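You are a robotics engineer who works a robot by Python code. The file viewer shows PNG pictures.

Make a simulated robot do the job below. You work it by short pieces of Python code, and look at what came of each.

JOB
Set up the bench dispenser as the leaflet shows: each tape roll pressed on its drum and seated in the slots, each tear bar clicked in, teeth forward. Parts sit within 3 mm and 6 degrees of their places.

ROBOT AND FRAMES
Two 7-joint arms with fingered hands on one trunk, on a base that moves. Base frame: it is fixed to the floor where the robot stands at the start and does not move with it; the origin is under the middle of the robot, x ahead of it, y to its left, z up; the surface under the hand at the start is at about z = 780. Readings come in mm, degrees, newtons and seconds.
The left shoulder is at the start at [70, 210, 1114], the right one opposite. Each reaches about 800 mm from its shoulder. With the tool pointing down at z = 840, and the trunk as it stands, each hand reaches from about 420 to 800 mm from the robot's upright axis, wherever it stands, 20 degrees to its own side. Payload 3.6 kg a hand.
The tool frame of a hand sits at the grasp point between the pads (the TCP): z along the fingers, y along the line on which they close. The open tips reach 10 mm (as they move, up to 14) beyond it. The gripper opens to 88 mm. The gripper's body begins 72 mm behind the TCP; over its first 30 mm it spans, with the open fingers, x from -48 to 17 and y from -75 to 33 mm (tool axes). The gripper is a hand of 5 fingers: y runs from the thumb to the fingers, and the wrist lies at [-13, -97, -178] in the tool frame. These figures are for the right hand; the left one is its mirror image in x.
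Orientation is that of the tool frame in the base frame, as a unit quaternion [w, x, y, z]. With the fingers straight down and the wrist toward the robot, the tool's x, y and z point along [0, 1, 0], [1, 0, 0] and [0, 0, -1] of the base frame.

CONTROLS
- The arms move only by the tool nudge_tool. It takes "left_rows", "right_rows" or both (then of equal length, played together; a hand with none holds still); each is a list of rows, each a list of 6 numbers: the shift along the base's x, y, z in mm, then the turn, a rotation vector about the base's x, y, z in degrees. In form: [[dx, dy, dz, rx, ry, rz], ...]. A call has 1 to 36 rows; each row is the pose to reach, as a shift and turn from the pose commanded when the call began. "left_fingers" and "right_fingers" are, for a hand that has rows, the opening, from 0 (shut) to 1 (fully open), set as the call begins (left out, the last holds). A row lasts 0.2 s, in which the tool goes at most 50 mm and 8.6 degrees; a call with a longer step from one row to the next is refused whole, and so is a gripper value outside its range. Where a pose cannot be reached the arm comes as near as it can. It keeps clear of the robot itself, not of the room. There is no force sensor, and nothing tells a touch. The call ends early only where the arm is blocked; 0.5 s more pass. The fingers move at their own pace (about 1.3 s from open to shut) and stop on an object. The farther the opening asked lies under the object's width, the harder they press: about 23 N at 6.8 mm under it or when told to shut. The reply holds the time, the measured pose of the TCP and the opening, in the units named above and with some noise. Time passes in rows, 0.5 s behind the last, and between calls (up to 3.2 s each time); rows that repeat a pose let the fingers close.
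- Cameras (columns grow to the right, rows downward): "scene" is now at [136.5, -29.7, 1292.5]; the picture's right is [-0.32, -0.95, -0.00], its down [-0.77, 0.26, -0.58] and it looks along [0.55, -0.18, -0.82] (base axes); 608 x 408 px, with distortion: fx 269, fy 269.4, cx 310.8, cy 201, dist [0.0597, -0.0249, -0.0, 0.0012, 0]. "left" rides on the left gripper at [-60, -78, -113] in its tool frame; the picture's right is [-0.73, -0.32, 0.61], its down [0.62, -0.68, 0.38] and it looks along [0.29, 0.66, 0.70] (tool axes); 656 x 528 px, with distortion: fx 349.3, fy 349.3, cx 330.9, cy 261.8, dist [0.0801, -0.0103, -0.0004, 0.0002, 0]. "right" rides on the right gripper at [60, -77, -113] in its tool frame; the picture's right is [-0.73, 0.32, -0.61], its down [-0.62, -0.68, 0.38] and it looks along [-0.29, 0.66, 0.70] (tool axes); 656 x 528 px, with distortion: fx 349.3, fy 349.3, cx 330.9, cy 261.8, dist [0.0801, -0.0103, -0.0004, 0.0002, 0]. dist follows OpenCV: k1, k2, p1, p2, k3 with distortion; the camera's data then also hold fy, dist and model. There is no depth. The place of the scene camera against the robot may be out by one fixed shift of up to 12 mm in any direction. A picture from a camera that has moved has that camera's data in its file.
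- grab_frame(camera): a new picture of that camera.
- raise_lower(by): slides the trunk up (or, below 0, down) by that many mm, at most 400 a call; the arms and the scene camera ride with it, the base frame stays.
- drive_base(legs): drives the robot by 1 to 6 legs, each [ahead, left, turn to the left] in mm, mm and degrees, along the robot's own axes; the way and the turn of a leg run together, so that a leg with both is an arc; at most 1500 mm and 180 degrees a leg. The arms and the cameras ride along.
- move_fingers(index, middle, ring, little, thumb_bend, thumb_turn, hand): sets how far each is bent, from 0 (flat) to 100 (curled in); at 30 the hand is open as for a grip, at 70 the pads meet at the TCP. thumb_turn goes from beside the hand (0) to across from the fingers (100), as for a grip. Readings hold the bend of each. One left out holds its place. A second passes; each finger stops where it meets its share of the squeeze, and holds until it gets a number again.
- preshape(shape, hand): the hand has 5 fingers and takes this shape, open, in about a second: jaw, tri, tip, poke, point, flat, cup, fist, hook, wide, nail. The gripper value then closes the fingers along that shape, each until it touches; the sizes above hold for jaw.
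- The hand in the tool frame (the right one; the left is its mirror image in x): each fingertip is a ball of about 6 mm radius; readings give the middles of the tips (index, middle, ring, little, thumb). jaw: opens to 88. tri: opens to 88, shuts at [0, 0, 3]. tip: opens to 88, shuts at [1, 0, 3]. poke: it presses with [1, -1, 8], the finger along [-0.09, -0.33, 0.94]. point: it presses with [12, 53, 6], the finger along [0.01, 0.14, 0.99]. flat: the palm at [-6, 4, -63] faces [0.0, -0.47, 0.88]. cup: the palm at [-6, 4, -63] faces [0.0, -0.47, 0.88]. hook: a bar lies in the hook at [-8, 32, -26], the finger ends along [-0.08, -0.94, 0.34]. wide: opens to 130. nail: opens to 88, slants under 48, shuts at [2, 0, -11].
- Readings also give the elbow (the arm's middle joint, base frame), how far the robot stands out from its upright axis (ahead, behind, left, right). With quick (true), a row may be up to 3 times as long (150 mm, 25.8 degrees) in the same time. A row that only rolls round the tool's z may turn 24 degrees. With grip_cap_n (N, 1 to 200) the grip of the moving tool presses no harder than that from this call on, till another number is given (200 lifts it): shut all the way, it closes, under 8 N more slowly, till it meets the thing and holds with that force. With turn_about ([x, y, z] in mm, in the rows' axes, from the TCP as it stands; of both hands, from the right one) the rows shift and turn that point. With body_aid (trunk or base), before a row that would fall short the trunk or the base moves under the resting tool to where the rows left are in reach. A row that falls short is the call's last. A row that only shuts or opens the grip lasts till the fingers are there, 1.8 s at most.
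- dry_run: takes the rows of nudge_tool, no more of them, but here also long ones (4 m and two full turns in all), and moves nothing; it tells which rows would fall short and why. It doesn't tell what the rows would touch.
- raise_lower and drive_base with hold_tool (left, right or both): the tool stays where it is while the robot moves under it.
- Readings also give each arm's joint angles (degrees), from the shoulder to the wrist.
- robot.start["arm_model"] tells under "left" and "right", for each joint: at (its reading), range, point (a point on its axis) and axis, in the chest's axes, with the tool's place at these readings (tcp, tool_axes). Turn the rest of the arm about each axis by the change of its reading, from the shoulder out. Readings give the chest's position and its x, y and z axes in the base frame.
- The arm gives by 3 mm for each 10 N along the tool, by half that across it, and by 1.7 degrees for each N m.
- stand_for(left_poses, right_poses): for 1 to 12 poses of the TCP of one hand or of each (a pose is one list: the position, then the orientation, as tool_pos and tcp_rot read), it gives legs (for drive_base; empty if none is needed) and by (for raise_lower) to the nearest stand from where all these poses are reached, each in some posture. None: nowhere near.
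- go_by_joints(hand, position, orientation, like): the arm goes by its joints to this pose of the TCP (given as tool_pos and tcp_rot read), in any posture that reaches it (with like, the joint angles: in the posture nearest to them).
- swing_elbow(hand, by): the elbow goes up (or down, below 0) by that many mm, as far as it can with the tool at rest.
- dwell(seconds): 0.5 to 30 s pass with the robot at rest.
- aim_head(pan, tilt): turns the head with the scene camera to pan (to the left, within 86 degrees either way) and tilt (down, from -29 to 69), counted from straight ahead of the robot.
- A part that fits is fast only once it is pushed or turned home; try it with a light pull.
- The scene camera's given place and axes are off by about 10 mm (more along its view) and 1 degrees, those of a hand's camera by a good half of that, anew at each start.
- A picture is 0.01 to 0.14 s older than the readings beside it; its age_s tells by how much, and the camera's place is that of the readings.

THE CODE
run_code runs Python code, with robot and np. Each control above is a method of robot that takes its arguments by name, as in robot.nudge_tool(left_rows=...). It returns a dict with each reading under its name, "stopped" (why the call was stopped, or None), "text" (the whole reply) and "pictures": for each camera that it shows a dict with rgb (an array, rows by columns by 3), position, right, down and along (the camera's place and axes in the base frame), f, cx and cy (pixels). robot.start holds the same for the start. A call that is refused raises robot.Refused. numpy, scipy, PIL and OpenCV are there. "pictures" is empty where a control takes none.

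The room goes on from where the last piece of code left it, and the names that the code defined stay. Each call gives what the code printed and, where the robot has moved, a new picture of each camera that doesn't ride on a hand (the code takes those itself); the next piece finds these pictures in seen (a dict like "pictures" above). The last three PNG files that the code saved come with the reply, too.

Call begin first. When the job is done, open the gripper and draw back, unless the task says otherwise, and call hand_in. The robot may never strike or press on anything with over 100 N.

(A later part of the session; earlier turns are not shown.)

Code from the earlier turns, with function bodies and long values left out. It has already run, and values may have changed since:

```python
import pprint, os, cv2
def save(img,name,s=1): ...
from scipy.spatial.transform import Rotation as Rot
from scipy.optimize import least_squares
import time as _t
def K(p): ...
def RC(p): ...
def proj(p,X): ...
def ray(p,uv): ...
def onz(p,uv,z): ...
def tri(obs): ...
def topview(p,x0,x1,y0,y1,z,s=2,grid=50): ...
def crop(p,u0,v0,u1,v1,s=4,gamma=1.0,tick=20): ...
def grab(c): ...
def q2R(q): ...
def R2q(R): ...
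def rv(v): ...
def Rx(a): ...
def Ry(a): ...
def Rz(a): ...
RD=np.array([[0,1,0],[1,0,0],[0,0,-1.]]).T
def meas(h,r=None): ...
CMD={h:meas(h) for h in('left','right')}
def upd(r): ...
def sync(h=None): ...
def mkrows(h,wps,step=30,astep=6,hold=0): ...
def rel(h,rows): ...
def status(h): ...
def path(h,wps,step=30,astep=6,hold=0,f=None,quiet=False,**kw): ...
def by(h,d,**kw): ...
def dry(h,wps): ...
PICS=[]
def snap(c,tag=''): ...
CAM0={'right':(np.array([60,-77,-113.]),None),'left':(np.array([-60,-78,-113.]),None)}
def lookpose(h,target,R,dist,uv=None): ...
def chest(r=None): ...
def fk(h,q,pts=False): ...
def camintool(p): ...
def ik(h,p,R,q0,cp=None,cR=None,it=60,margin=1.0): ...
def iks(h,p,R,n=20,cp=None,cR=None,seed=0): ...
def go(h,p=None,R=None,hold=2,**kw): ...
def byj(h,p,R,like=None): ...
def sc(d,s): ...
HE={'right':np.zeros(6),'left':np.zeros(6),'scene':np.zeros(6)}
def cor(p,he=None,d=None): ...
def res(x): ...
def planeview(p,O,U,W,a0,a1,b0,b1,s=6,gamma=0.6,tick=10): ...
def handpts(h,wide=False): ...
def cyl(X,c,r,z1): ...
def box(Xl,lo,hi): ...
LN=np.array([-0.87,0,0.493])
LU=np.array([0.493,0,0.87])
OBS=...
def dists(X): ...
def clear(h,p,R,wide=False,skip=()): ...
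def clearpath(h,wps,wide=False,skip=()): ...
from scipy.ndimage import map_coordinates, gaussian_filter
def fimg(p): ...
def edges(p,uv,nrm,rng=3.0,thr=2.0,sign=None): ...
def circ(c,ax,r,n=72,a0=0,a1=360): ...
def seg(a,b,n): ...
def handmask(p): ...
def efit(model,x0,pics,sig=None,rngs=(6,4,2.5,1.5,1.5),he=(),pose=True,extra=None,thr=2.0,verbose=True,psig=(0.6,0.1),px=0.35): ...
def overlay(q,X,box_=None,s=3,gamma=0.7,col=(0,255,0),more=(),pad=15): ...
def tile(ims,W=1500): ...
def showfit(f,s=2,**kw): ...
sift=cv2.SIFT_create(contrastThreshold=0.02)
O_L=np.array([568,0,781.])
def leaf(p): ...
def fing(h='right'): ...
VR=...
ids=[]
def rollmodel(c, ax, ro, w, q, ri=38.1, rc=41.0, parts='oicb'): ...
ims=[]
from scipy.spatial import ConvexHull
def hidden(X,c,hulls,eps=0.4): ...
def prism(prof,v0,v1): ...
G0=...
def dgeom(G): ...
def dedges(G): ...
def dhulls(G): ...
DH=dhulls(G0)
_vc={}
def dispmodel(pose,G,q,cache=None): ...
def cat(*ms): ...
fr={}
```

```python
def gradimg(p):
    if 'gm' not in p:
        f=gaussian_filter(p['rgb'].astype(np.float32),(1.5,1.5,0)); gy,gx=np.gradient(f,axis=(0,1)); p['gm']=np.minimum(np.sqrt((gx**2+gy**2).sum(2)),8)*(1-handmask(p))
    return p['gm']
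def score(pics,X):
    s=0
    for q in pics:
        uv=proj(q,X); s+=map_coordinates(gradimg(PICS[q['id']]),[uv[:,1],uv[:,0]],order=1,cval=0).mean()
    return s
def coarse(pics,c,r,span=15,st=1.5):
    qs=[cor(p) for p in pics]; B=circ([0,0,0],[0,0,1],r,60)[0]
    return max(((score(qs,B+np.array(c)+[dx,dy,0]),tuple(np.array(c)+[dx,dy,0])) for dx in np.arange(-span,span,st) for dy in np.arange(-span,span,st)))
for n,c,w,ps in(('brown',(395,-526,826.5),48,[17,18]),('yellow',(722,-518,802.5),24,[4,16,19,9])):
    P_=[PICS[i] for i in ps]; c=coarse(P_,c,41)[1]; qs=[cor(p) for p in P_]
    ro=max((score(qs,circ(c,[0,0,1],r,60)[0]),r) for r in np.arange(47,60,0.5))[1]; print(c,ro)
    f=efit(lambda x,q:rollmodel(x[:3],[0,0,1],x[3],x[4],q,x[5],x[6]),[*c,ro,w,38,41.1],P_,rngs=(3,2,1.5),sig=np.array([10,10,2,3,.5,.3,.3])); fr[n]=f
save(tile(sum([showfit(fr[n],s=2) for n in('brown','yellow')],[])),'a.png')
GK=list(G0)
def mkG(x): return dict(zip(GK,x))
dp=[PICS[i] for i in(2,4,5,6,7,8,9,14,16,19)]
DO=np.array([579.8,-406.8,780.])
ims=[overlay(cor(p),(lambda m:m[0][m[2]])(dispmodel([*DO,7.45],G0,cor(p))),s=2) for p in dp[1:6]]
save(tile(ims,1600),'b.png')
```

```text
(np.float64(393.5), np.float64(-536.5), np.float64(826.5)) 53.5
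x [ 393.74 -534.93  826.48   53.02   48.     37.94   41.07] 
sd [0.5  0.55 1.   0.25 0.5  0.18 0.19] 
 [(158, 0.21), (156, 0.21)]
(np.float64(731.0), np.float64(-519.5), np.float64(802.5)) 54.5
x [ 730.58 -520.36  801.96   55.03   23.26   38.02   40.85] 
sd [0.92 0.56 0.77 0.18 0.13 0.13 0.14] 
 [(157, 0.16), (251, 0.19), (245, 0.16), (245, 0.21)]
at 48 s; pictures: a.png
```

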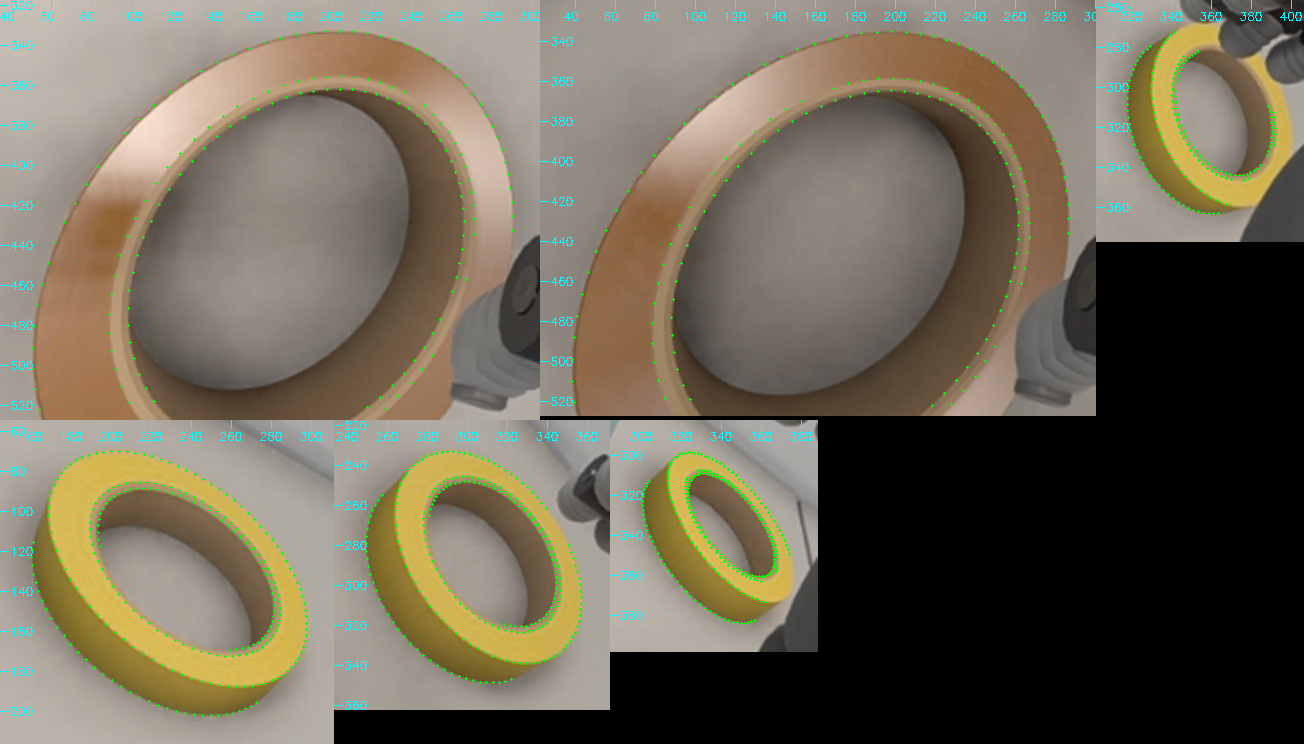

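```python
print(os.path.getsize('b.png'),[i.shape for i in ims])
_gc={}
def jm(x,q):
    G=mkG(x[4:4+len(GK)]); k=x[4:4+len(GK)].tobytes()
    if _gc.get('k')!=k: _gc['k']=k; _gc['v']=dedges(G)
    m=[dispmodel(x[:4],G,q,_gc['v'])]; y=x[4+len(GK):]
    for j,(n,w,ps) in enumerate((('red',36,[14,16,17,19,9,4,8]),('brown',48,[17,18]),('yellow',24,[4,16,19,9,14,5,8]))):
        if q['id'] in ps: m.append(rollmodel(np.array([y[3*j],y[3*j+1],y[9]+w]),[0,0,1],y[10+j-0] if False else y[3*j+2],w,q,y[10],y[11],parts='oic'))
    return cat(*m)
x0=np.r_[DO,7.45,list(G0.values()),553.65,-512.66,52.1,393.7,-534.9,53,730.6,-520.4,55,778.5,38,41.1]
sig=np.r_[5,5,0.01,2,np.full(len(GK),2.),np.full(10,3.),.3,.3]
t0=_t.time()
J=efit(jm,x0,dp+[PICS[17],PICS[18]],sig=sig,rngs=(3,2,1.5),he=('right',))
print(_t.time()-t0); print({k:round(v,2) for k,v in mkG(J['x'][4:4+len(GK)]).items()}); print(J['D'])
ims=showfit(J,s=1.5)
save(tile(ims[1:7],1600),'c.png')
```

```text
1913187 [(708, 666, 3), (682, 674, 3), (712, 600, 3), (624, 646, 3), (624, 632, 3)]
x [ 579.34 -406.81  780.      7.41   93.81   65.76   27.65  124.78   23.84  186.24   40.14   39.53    3.81   13.59   30.28   54.31   42.32   10.09   17.5
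   21.     45.02   33.06    8.22  553.21 -512.23   51.74  393.8  -534.97   52.7   729.43 -519.62   54.75  779.62   37.7    40.83] 
sd [0.49 0.47 0.01 0.08 0.57 0.57 0.07 0.2  0.07 0.34 0.64 0.59 0.6  0.03 0.06 0.09 0.08 0.07 0.06 0.16 0.16 0.18 0.08 0.51 0.5  0.09 0.58 0.57 0.1  0.59 0.55
 0.1  0.59 0.07 0.07] 
 [(382, 0.14), (511, 0.15), (450, 0.17), (244, 0.17), (314, 0.16), (627, 0.19), (564, 0.24), (490, 0.19), (449, 0.22), (592, 0.21), (405, 0.24), (301, 0.21)]
right [-2.11 -5.52  6.46 -0.11  0.12  0.4 ] [0.54 0.5  0.61 0.06 0.05 0.06]
35.102373123168945
{'H': np.float64(93.81), 'Hb': np.float64(65.76), 'ub': np.float64(27.65), 'us': np.float64(124.78), 'ht': np.float64(23.84), 'L': np.float64(186.24), 'Hr': np.float64(40.14), 'Hf': np.float64(39.53), 'zt': np.float64(3.81), 't': np.float64(13.59), 'b3': np.float64(30.28), 'b2': np.float64(54.31), 'b1': np.float64(42.32), 'su0': np.float64(10.09), 'su1': np.float64(17.5), 'sl3': np.float64(21.0), 'sl2': np.float64(45.02), 'sl1': np.float64(33.06), 'hv': np.float64(8.22)}
[[ 0.16 -0.34 -0.   -0.01  0.01 -0.05]
 [ 0.36 -0.15 -0.25  0.01 -0.06  0.04]
 [-0.1   0.13 -0.6  -0.03 -0.01 -0.01]
 [-0.1  -0.21 -0.41 -0.    0.07 -0.05]
 [ 0.85 -0.66 -0.22 -0.    0.06  0.05]
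 [ 0.14  0.76  0.42  0.07  0.03  0.03]
 [ 0.04  0.1   0.12 -0.04  0.    0.02]
 [-0.1   0.23 -0.   -0.01  0.   -0.03]
 [-0.38 -0.27  0.33 -0.07 -0.04  0.02]
 [-0.14  0.78 -0.31  0.11 -0.05 -0.04]
 [ 0.02 -0.12 -0.02 -0.01 -0.06  0.07]
 [-0.67 -0.3   0.59 -0.02  0.04 -0.01]]
at 48 s; pictures: c.png
```

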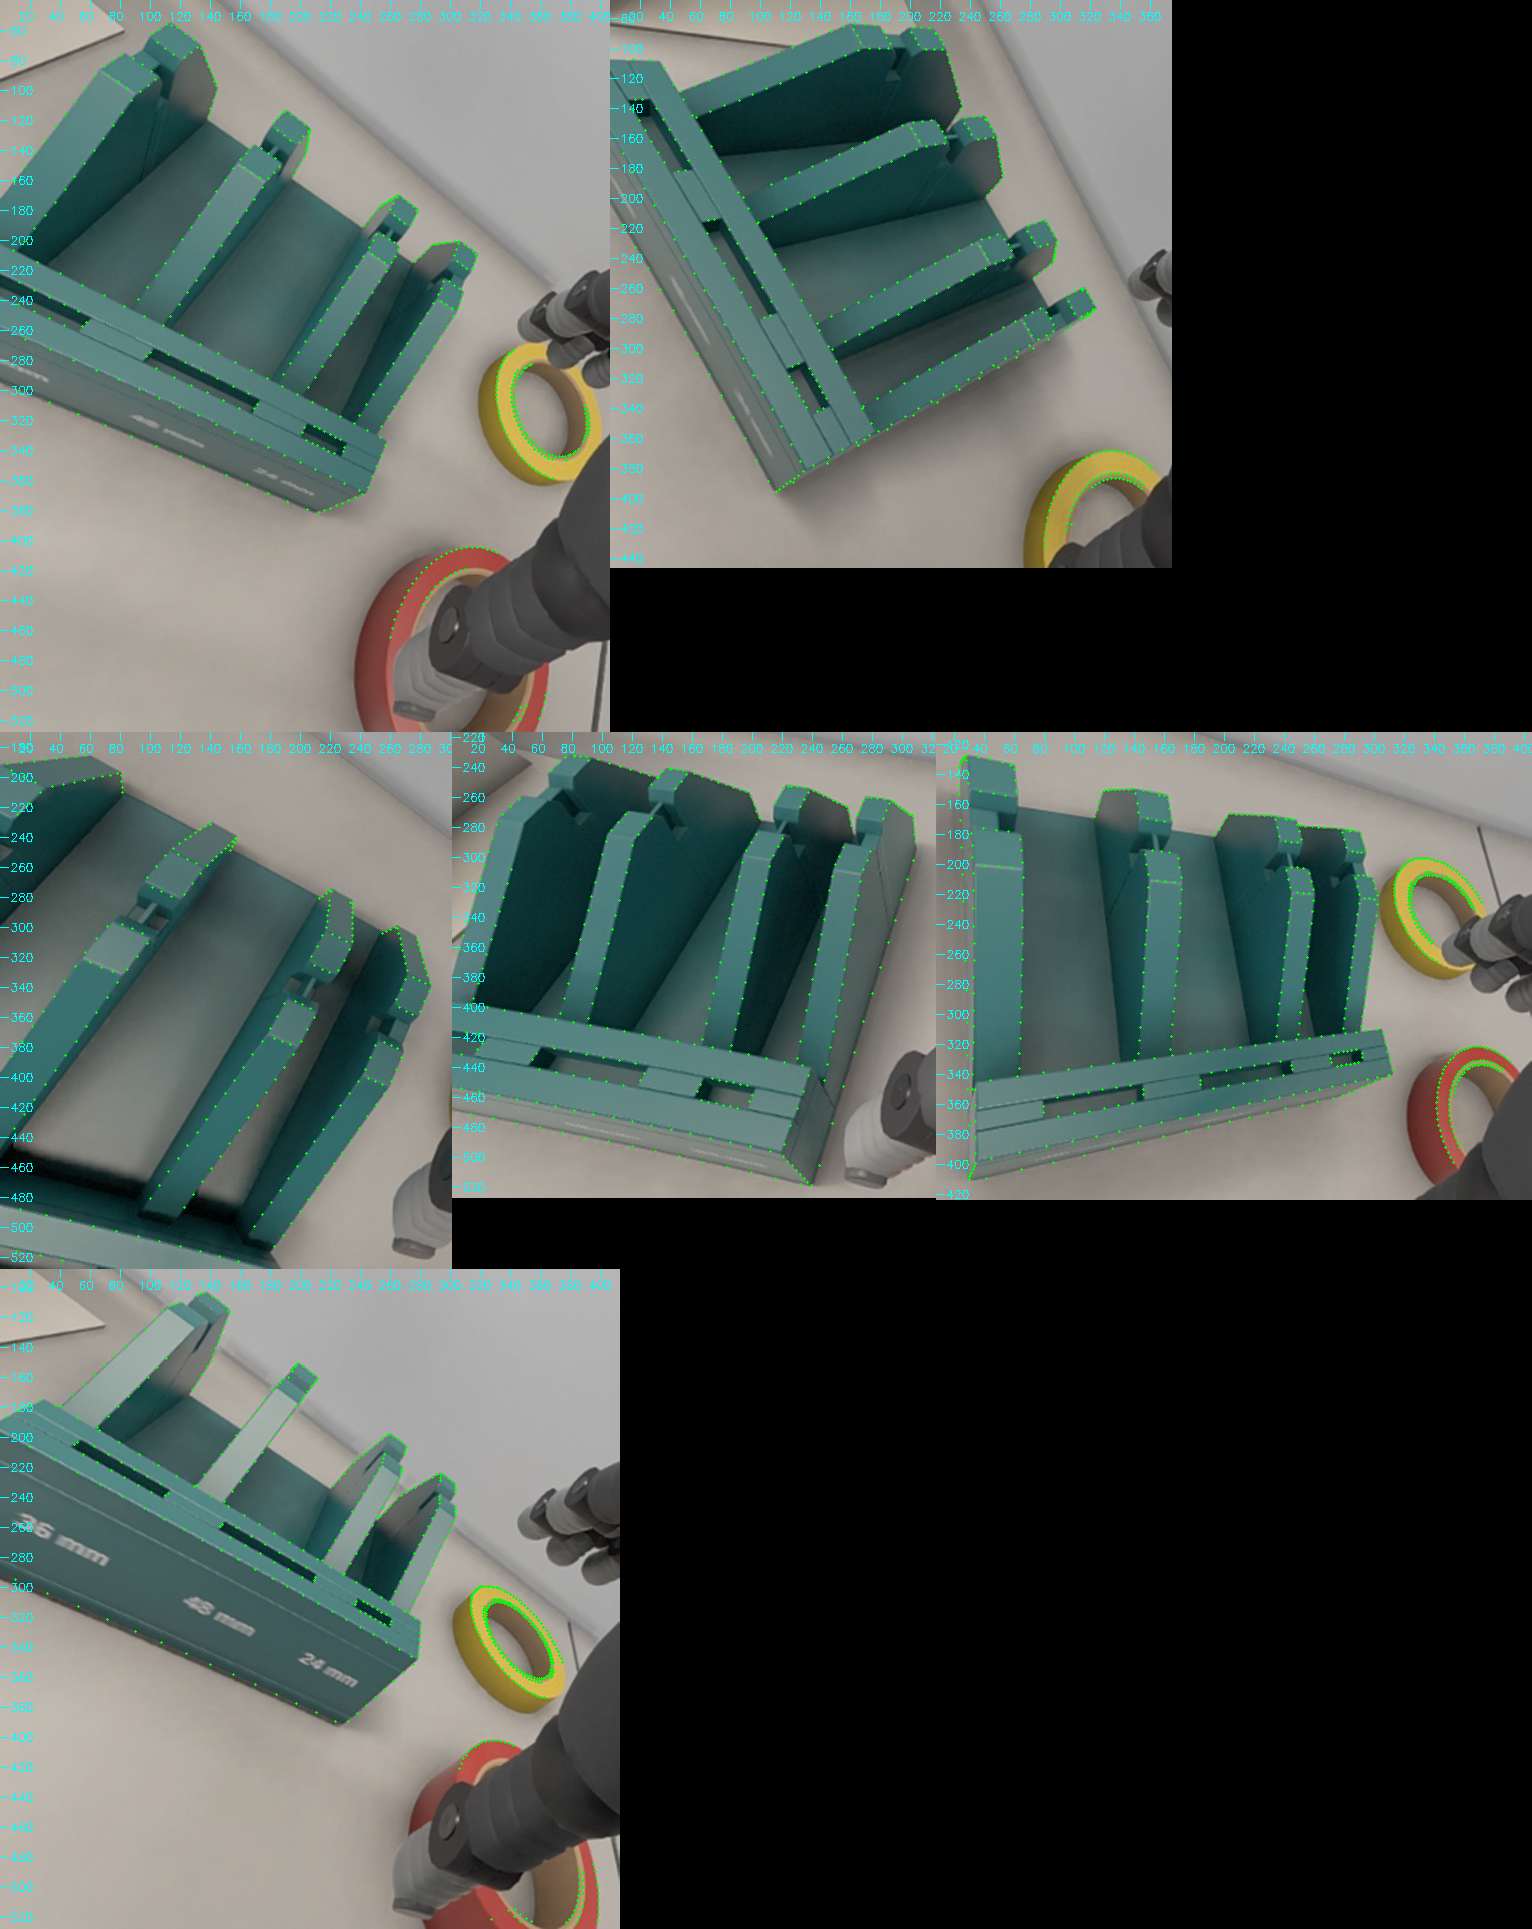

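```python
HE['right']=J['he']['right'].copy(); G=mkG([float(v) for v in J['x'][4:4+len(GK)]]); DP=J['x'][:4].copy(); DO=DP[:3].copy(); DR=Rz(DP[3]); DE=dedges(G); DH=dhulls(G); _vc.clear(); ZT=779.6
ROLL={'red':dict(c=[553.2,-512.2],ro=51.8,w=36),'brown':dict(c=[393.8,-535.0],ro=52.75,w=48),'yellow':dict(c=[729.4,-519.6],ro=54.8,w=24)}
for n,r_ in ROLL.items(): OBS[n]=(tuple(r_['c']),r_['ro'],ZT+r_['w'])
def leaffeat(p):
    im=cv2.cvtColor(leaf(p),cv2.COLOR_RGB2GRAY); kp,de=sift.detectAndCompute(im,None); ab=np.array([k.pt for k in kp])
    X=O_L+np.outer(-280+ab[:,0]/2.5,[0,-1,0])+np.outer(310-ab[:,1]/2.5,LU); uv=proj(cor(p),X); H,W=p['rgb'].shape[:2]
    ok=(uv[:,0]>6)&(uv[:,0]<W-6)&(uv[:,1]>6)&(uv[:,1]<H-6); m=cv2.dilate(handmask(p),np.ones((9,9),np.uint8)); ok[ok]=m[uv[ok,1].astype(int),uv[ok,0].astype(int)]==0
    return ab[ok],uv[ok],de[ok]
def leafmatch(ids):
    F={i:leaffeat(PICS[i]) for i in ids}; M=[]; bf=cv2.BFMatcher()
    for a in ids:
        for b in ids:
            if a<b and len(F[a][0])>5 and len(F[b][0])>5:
                m=[x for x,y in bf.knnMatch(F[a][2],F[b][2],k=2) if x.distance<0.75*y.distance and np.linalg.norm(F[a][0][x.queryIdx]-F[b][0][x.trainIdx])<50]
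                if len(m)<8: continue
                ia=[x.queryIdx for x in m]; ib=[x.trainIdx for x in m]
                Hh,inl=cv2.findHomography(F[a][0][ia],F[b][0][ib],cv2.RANSAC,2.0); inl=inl.ravel()>0
                if inl.sum()>=8: M.append((a,b,F[a][1][ia][inl][:60],F[b][1][ib][inl][:60]))
    return M
lid=[1,3,10,11,12,13]; M=leafmatch(lid+[2]); print([(a,b,len(u)) for a,b,u,v in M])
PINS={'d24':{10:(614,279),11:(469,385),12:(481.5,387),13:(431.5,184.5)},'d48':{10:(436,405),13:(345,359)},'d36':{11:(540.5,204.5),12:(495,205.5)}}
allid=lid+[2]
def res(x):
    he=x[:6]; n=rv([0,x[7],x[8]])@LN; d=n@O_L+x[6]; D=x[9:9+6*len(allid)].reshape(-1,6); P=x[9+6*len(allid):].reshape(-1,3)
    C={i:cor(PICS[i],he if PICS[i]['cam']=='left' else None,D[j]) for j,i in enumerate(allid)}; r=[he[:3]/5,he[3:]/.6,D[:,:3].ravel()/.6,D[:,3:].ravel()/.1]
    for a,b,ua,ub in M:
        da=ray(C[a],ua); X=C[a]['position']+da*((d-n@C[a]['position'])/(da@n))[:,None]; r.append((proj(C[b],X)-ub).ravel()/0.7)
    for k,(nm,o) in enumerate(PINS.items()):
        for i,uv in o.items(): r.append((proj(C[i],P[k])[0]-uv)/0.5)
    return np.concatenate(r)
s=least_squares(res,np.r_[np.zeros(9+6*len(allid)),470,42,823,455,159,847,488,-80,832],loss='soft_l1')
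print(s.x[:9],np.sqrt(np.diag(np.linalg.inv(s.jac.T@s.jac)))[:9],np.sqrt(np.mean(s.fun**2)),s.x[-9:].reshape(3,3))
HE['left']=s.x[:6].copy(); PIN=dict(zip(PINS,s.x[-9:].reshape(3,3)))
ims=[overlay(cor(p),(lambda m:m[0][m[2]])(dispmodel(DP,G,cor(p),DE)),s=3) for p in (PICS[11],PICS[12],PICS[0])]
save(tile(ims,1600),'b.png')
```

```text
[(1, 3, 53), (1, 10, 60), (1, 11, 60), (1, 12, 60), (1, 13, 44), (1, 2, 24), (3, 10, 60), (3, 11, 54), (3, 12, 14), (3, 13, 53), (10, 11, 53), (10, 12, 17), (10, 13, 60), (11, 12, 60), (11, 13, 22), (12, 13, 10), (2, 11, 28), (2, 12, 17)]
[-3.21 -2.    6.37  0.11 -0.01  0.29 -0.45  0.4   0.49] [0.85 0.91 0.96 0.14 0.12 0.11 1.24 0.13 0.18] 0.6173991340518932 [[475.08  42.49 824.88]
 [459.19 158.4  851.98]
 [489.92 -75.05 836.08]]
at 48 s; pictures: b.png
```

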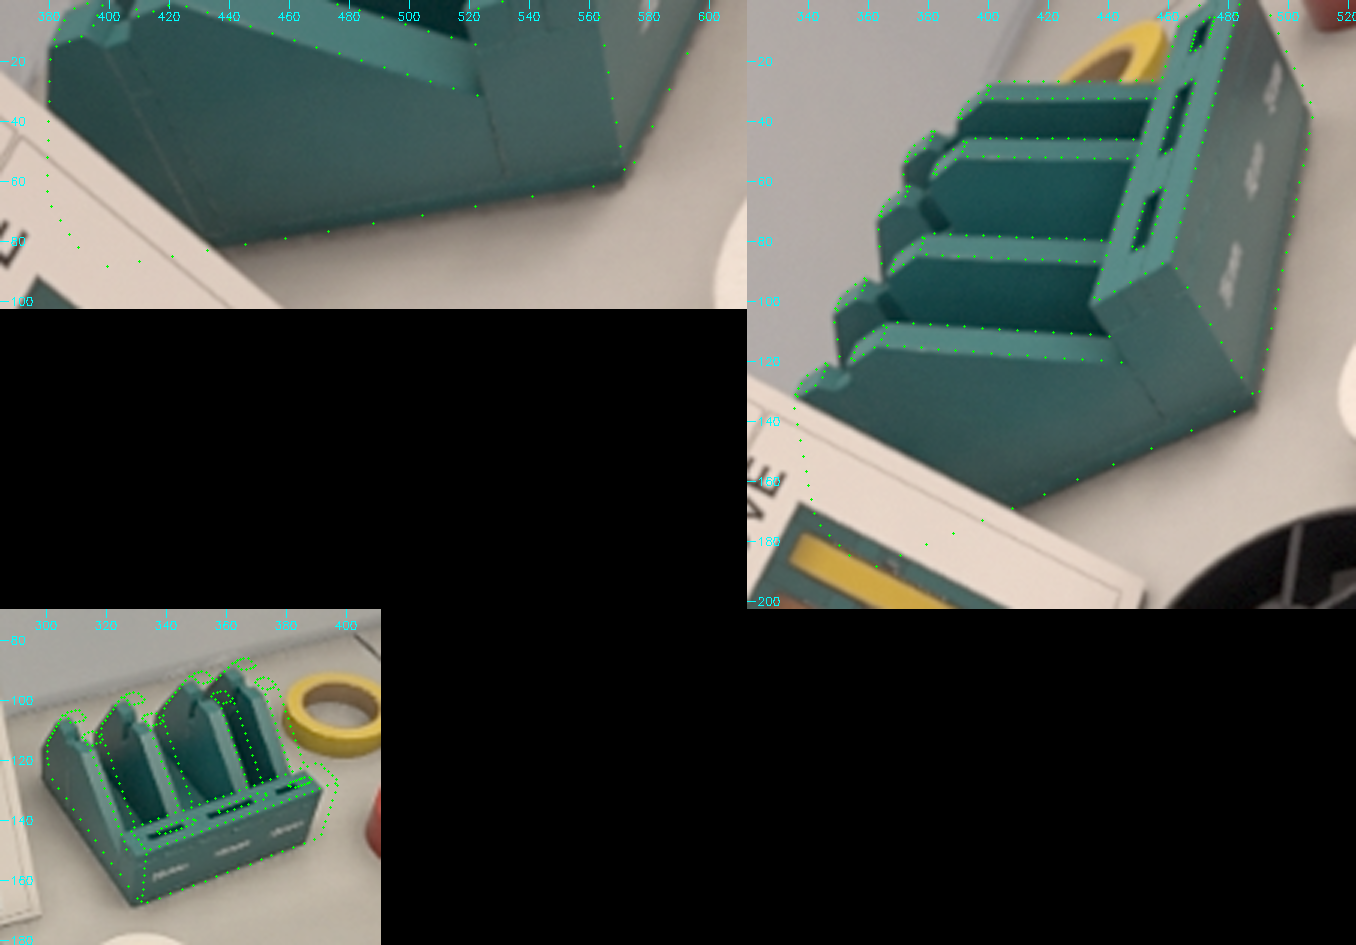

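```python
DW={'d48':48,'d24':24,'d36':36}
def cylhid(X,cp,c,r,z0,z1):
    # is the segment X->cp inside an upright cylinder
    D=cp-X; t0=np.clip((z0-X[:,2])/D[:,2],0,1); t1=np.clip((z1-X[:,2])/D[:,2],0,1); P=X[:,:2]-np.array(c[:2])
    t=np.clip(-(P*D[:,:2]).sum(1)/(D[:,:2]**2).sum(1),t0,t1); return (np.linalg.norm(P+D[:,:2]*t[:,None],axis=1)<r)&(t1>t0)
def drummodel(c,w,g,q,parts='tifbp'):
    # g: zf, extra height, pin height, rt, ri, rf, rb, rp
    zf,eh,ph,rt,ri,rf,rb,rp=g; zt=zf+w+eh; cp=q['position']; out=[]
    for k in parts:
        z,r,n={'t':(zt,rt,60),'i':(zt,ri,60),'f':(zf,rf,60),'b':(zf,rb,40),'p':(zt+ph,rp,12)}[k]
        X,T_,N=circ([c[0],c[1],z],[0,0,1],r,n); v=np.ones(n,bool)
        if k in'fb': v=~cylhid(X,cp,c,rt+1.0 if k=='f' else rt,zf+0.1,zt)
        if k=='f': v&=((cp-X)*N).sum(1)<60
        out.append((X,T_,v))
    return cat(*out)
g0=[793,1,6,36.5,34,42.5,38,4]
ims=[]
for i,n in((12,'d24'),(12,'d36'),(13,'d24'),(10,'d48')):
    q=cor(PICS[i]); m=drummodel(PIN[n],DW[n],g0,q); ims.append(overlay(q,m[0][m[2]],s=3.5,gamma=0.55))
save(tile(ims,1500),'b.png')
```

```text
at 48 s; pictures: b.png
```

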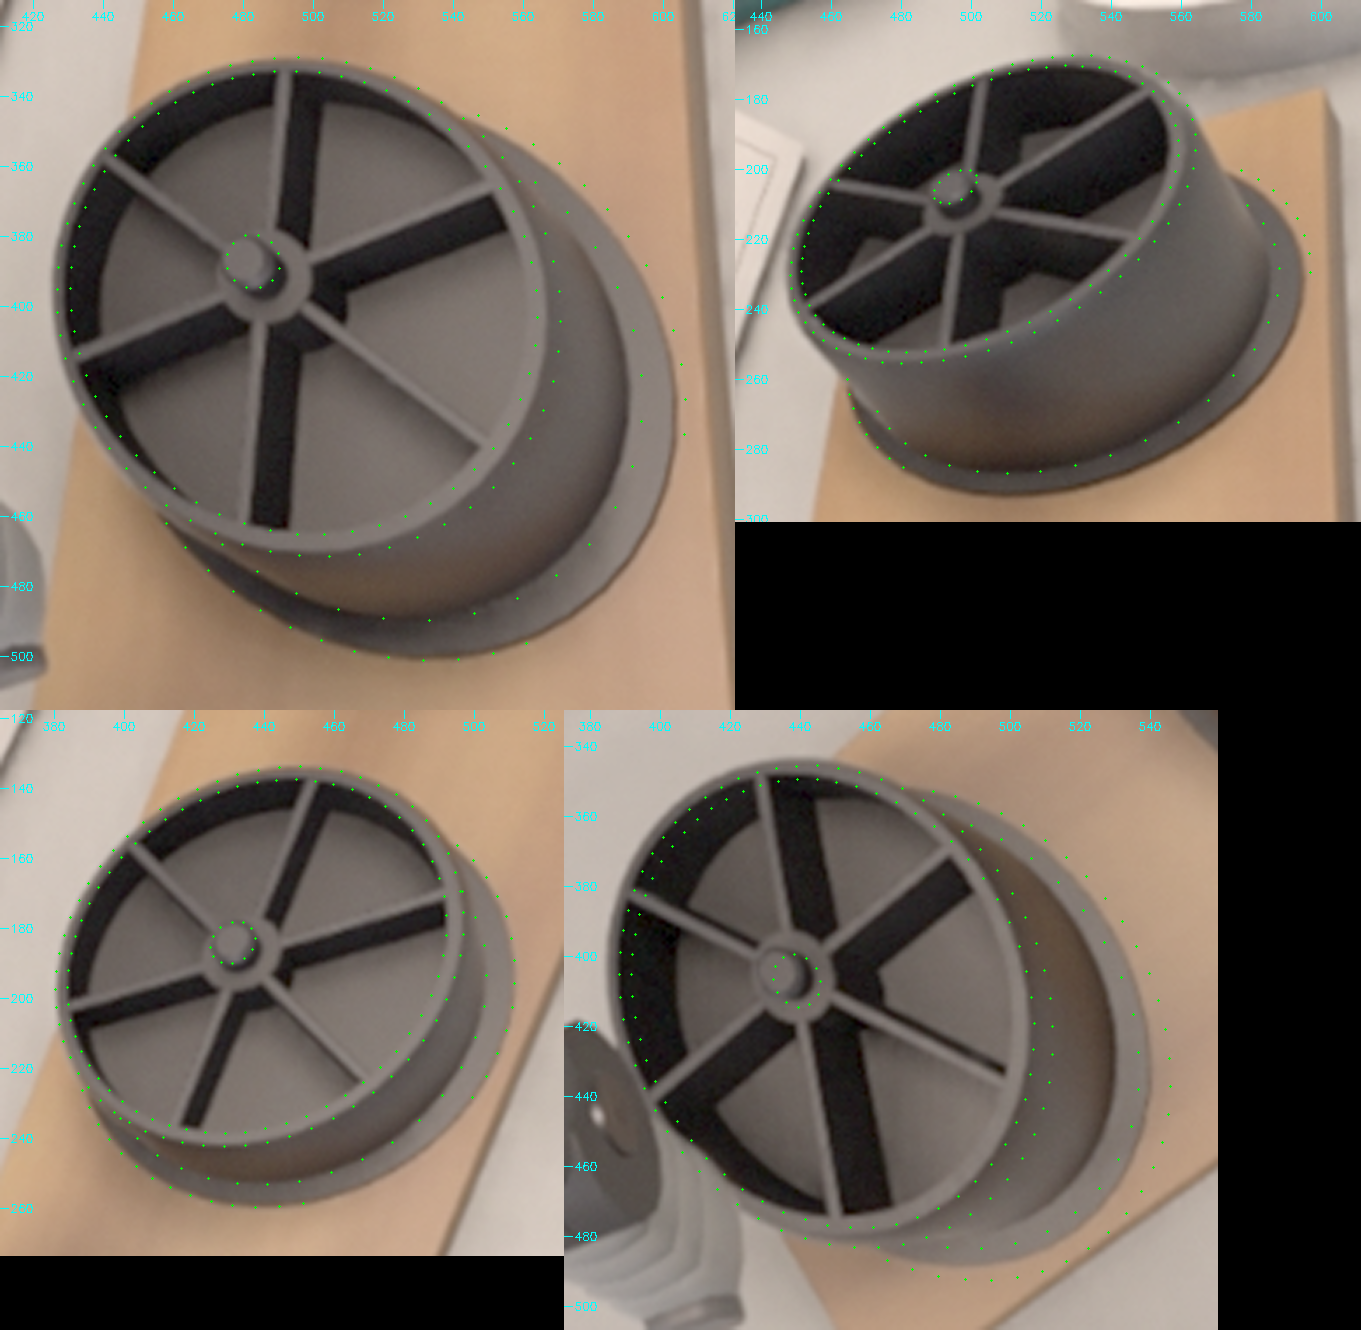

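```python
see={10:['d48','d24'],11:['d24','d36'],12:['d24','d36'],13:['d24','d36','d48'],1:['d24'],0:[]}
dn=['d48','d24','d36']
def dm(x,q): return cat(*[drummodel(x[2*dn.index(n):][:2],DW[n],x[6:],q) for n in see[q['id']]])
x0=np.r_[460.5,160,475.3,42.7,490,-75,793,1,6,36,34,42,37.8,3.6]
f=efit(dm,x0,[PICS[i] for i in(10,11,12,13)],sig=np.r_[np.full(6,5.),3,2,2,np.full(5,1.)],rngs=(4,3,2,1.5,1.5)); print(f['D'])
ims=[]
for j,n in((2,'d24'),(2,'d36'),(3,'d24'),(0,'d48')):
    q=f['cams'][j]; m=drummodel(f['x'][2*dn.index(n):][:2],DW[n],f['x'][6:],q); ims.append(overlay(q,m[0][m[2]],s=3.5,gamma=0.55))
save(tile(ims,1500),'b.png')
```

```text
x [461.13 160.16 475.77  42.49 490.57 -75.34 791.83   2.97   6.08  36.17  34.02  42.24  37.37   2.86] 
sd [0.51 0.53 0.54 0.37 0.62 0.81 1.24 0.23 0.15 0.18 0.17 0.21 0.19 0.05] 
 [(290, 0.14), (328, 0.12), (332, 0.2), (368, 0.17)]
[[-0.13 -0.08 -0.25  0.01  0.02  0.06]
 [-0.23  0.19  0.2  -0.03  0.04 -0.02]
 [-0.23 -0.14  0.27 -0.01  0.02 -0.05]
 [ 0.57  0.03 -0.17 -0.02 -0.1   0.03]]
at 48 s; pictures: b.png
```

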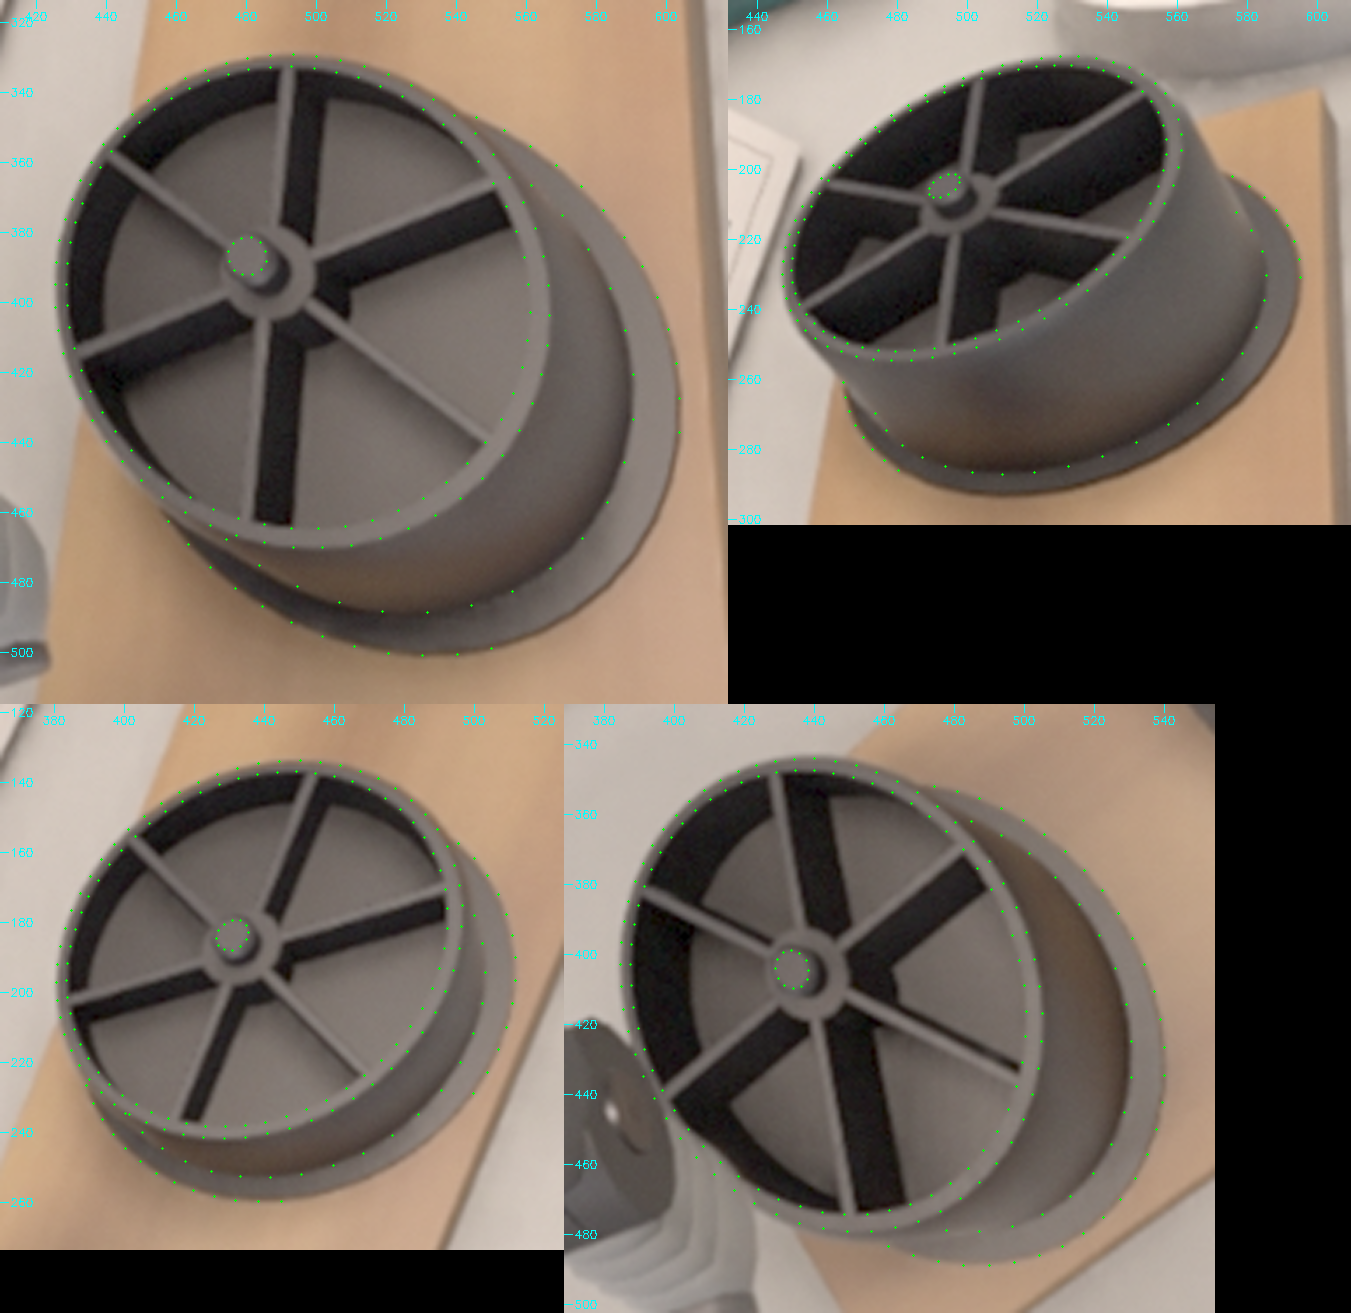

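```python
DRUM={n:f['x'][2*k:][:2].copy() for k,n in enumerate(dn)}; DG=f['x'][6:].copy()
for n in dn: OBS[n]=(tuple(DRUM[n]),42,DG[0]+DW[n]+9)
OBS['white']=((467,-203),56,804); OBS['green']=((378,-372),53,816)
Rr=Rx(45)@RD; pr=np.array([480,-230,980.])
Rl=Rz(-65)@RD; cl=pr+np.array([-20,-35,35])+260*np.array([0,.707,.707]); pl=cl-Rl@CAM0['left'][0]; print(pl)
print(clearpath('right',[(pr,Rr)]),clearpath('left',[(pl,Rl)]))
dry('right',[(pr,Rr)]); dry('left',[(pl,Rl)])
```

```text
[ 548.09 -125.45 1084.14]
('disp', (60.6, 2), 9) ('leaf', (117.6, 2), 15)
every row is in reach
right fingertips at the last pose, as now bent (base frame): [[529.0, -225.0, 982.0], [530.0, -234.0, 971.0], [530.0, -246.0, 963.0], [528.0, -267.0, 966.0], [429.0, -229.0, 979.0]]
every row is in reach
left fingertips at the last pose, as now bent (base frame): [[564.0, -171.0, 1084.0], [577.0, -166.0, 1083.0], [590.0, -161.0, 1086.0], [601.0, -153.0, 1102.0], [527.0, -80.0, 1084.0]]
at 48 s; pictures: scene
```

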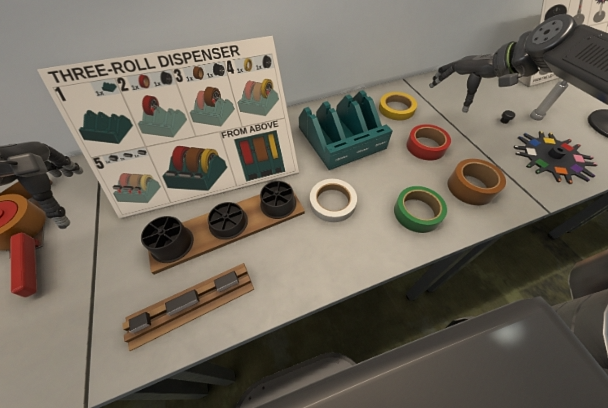

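```python
path('right',[([520,-450,990],RD),(pr,Rr)],hold=2)
upd(robot.preshape(shape='wide',hand='right')); go('right',f=0.8,hold=3); fing()
go('left',pl,Rl)
p=snap('left','righthand'); q=cor(p); tp,tR=meas('right')
im=planeview(q,tp,tR[:,1],-tR[:,2],-160,100,-20,200,s=4,gamma=0.6,tick=20)
save(tile([im,crop(p,250,100,656,528,s=1.3,gamma=0.6,tick=0)],1700),'a.png')
```

```text
t=51.0 right pos [ 478.6 -230.9  981.4] err [-1.4 -0.9  1.4] rot err [0.08 0.09 0.21] gap 83.1 J [100.6, 84.4, -104.4, 120.6, 100.6, -31.3, 44.8] stop None
t=53.7 right pos [ 478.6 -231.   981.5] err [-1.4 -1.   1.5] rot err [0.08 0.3  0.12] gap 103.9 J [100.6, 84.4, -104.4, 120.5, 100.8, -31.3, 44.7] stop None
wide gap 103.9 bend [25.0, 25.0, 24.0, 21.0, 0.0, 100.0] tips [[5.1, 58.0, -3.5], [-8.7, 57.5, -1.2], [-23.1, 57.8, -4.0], [-34.1, 53.0, -20.2], [-0.4, -58.3, -2.6]]
t=57.0 left pos [ 548.5 -125.  1084.2] err [0.41 0.45 0.06] rot err [-0.07  0.34 -0.04] gap 87.9 J [109.8, 5.8, -92.5, 67.8, 110.4, -59.9, -2.8] stop None
at 57 s; pictures: scene, a.png
```

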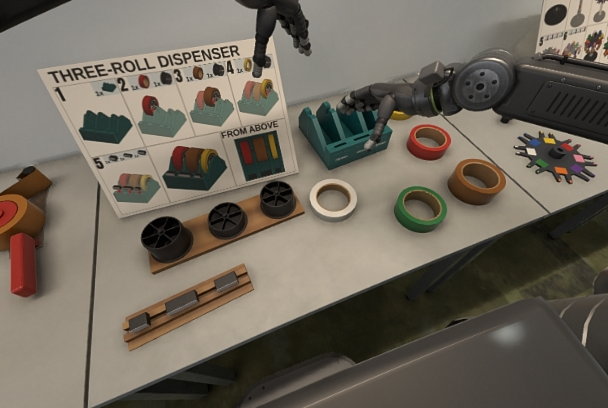

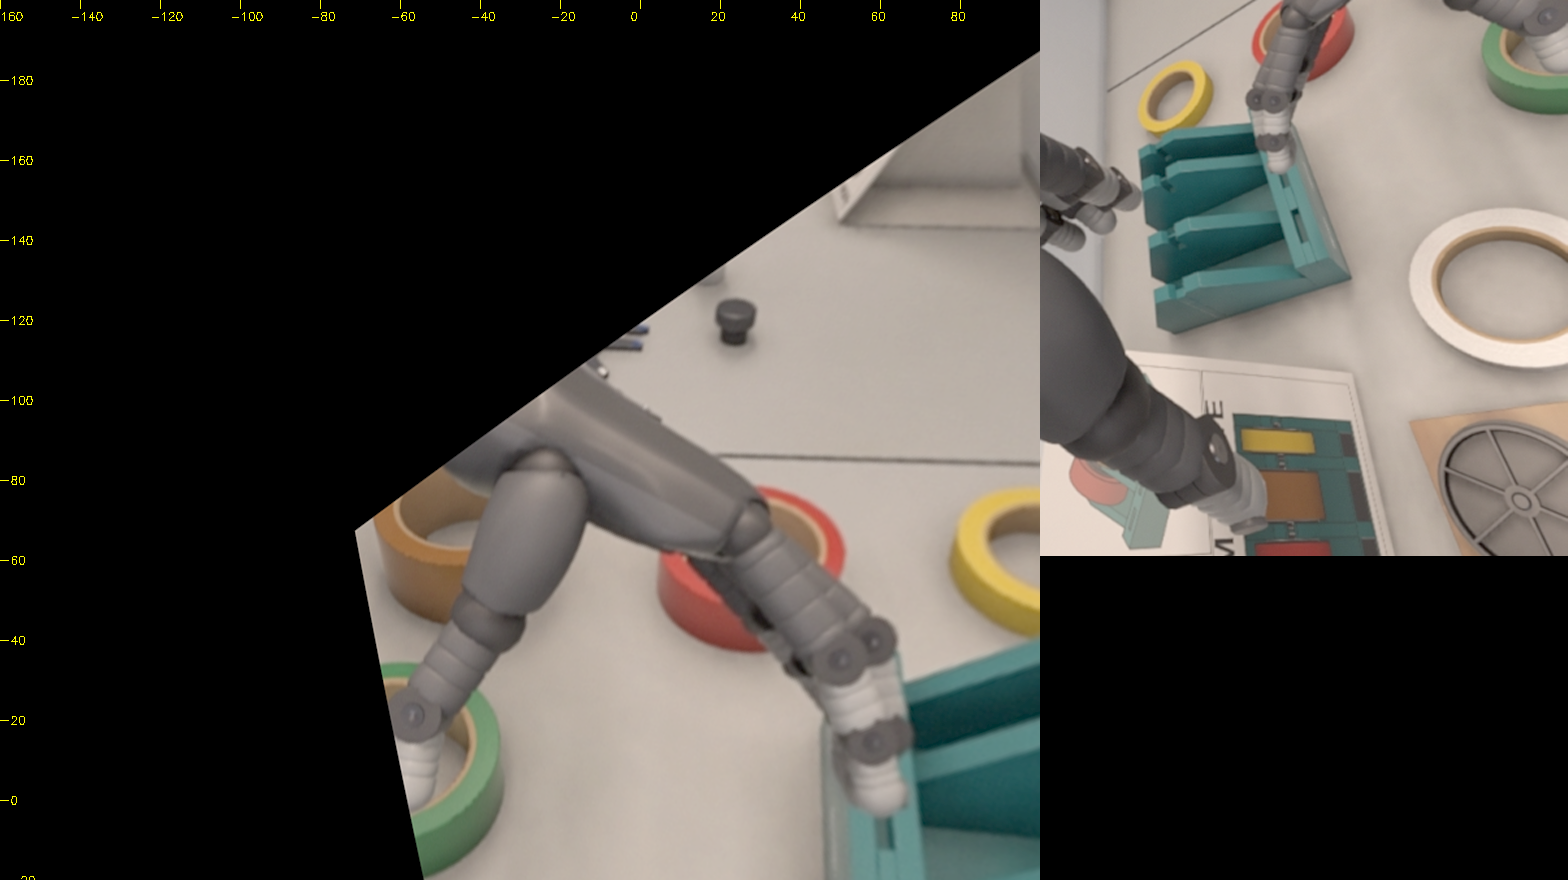

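```python
tgt=tp+tR@[20,-60,-90]
for Rl2 in(Rz(-90)@Ry(-20)@RD,):
    pl2=lookpose('left',tgt,Rl2,280,(480,220)); print(pl2,clearpath('left',[(pl2,Rl2)])); dry('left',[(pl2,Rl2)])
save(crop(seen['scene'],320,30,560,170,s=5,gamma=0.6),'a.png')
```

```text
[ 504.32 -168.65 1144.65] ('leaf', (130.5, 3), 0)
every row is in reach
left fingertips at the last pose, as now bent (base frame): [[499.0, -215.0, 1161.0], [513.0, -216.0, 1160.0], [527.0, -215.0, 1163.0], [540.0, -208.0, 1177.0], [504.0, -122.0, 1128.0]]
at 57 s; pictures: scene, a.png
```

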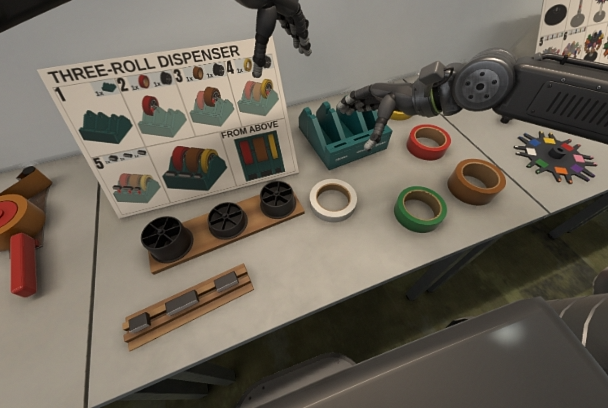

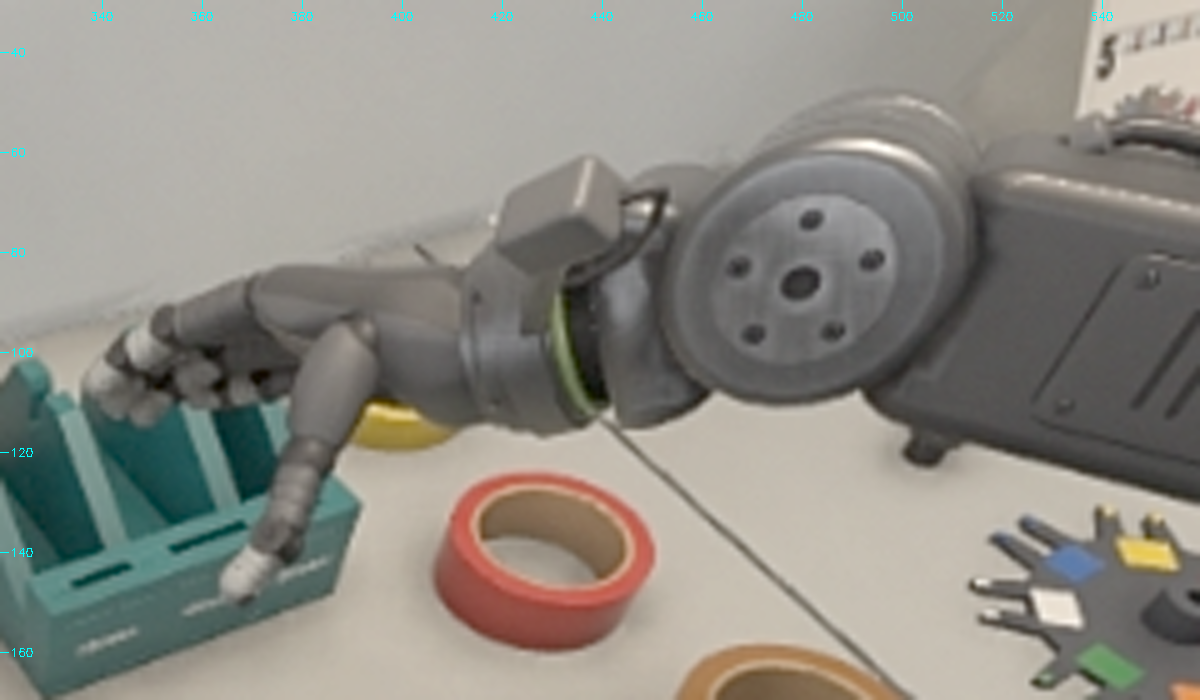

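```python
path('left',[([500,60,1060],Rz(-30)@RD),([470,230,1000],RD)],hold=1)
Rg=Rz(0)@RD; cr=np.array([*ROLL['red']['c'],ZT+36])
def over(c,R,dz,xo=-2.5): return np.array(c,float)-R@[xo,0,0]+[0,0,dz]
w=[([520,-450,970],Rg),(over(cr,Rg,40),Rg)]
print(clearpath('right',w,True)); path('right',w,f=1.0,hold=2); fing()
def toolfromcam(p):
    h=p['cam']; c0=np.array([60 if h=='right' else -60,-77.7,-113.4]); R=RC(p).T@CAMR[h]; return p['position']-R@c0,R
CAMR={}
for h in('left','right'):
    Rs=[Rot.from_matrix(RC(p)@meas(h,p['rd'])[1]) for p in PICS if p['cam']==h]; CAMR[h]=Rot.concatenate(Rs).mean().as_matrix()
    print(h,np.mean([camintool(p)[0] for p in PICS if p['cam']==h],0),np.std([camintool(p)[0] for p in PICS if p['cam']==h],0))
p=snap('right','over red'); q=cor(p); print(toolfromcam(p)[0]-CMD['right'][0])
m=rollmodel(cr,[0,0,1],51.8,36,q); save(overlay(q,m[0][m[2]],(0,0,656,528),s=1.6),'a.png')
```

```text
t=60.6 left pos [ 471.1  227.5 1002.2] err [ 1.1 -2.5  2.2] rot err [-0.08  0.24  0.08] gap 87.9 J [130.1, 64.4, -121.5, 129.0, 72.2, -67.2, 68.0] stop None
('red', (34.8, 4), 23)
t=63.8 right pos [ 550.7 -507.8  855.7] err [-2.5  1.9  0.1] rot err [0.24 0.08 0.  ] gap 128.9 J [89.0, 76.2, -104.7, 78.5, 91.2, -37.5, 3.2] stop None
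wide gap 128.9 bend [12.0, 15.0, 12.0, 0.0, 0.0, 100.0] tips [[4.8, 70.7, -12.0], [-9.4, 71.4, -11.2], [-22.3, 71.2, -15.3], [-38.2, 64.5, -31.1], [-0.3, -70.5, -12.7]]
left [ -59.87  -77.6  -113.69] [0.8 0.7 0.7]
right [  60.43  -77.68 -113.26] [0.76 0.6  0.57]
[-1.67  1.6   1.16]
at 64 s; pictures: scene, a.png
```

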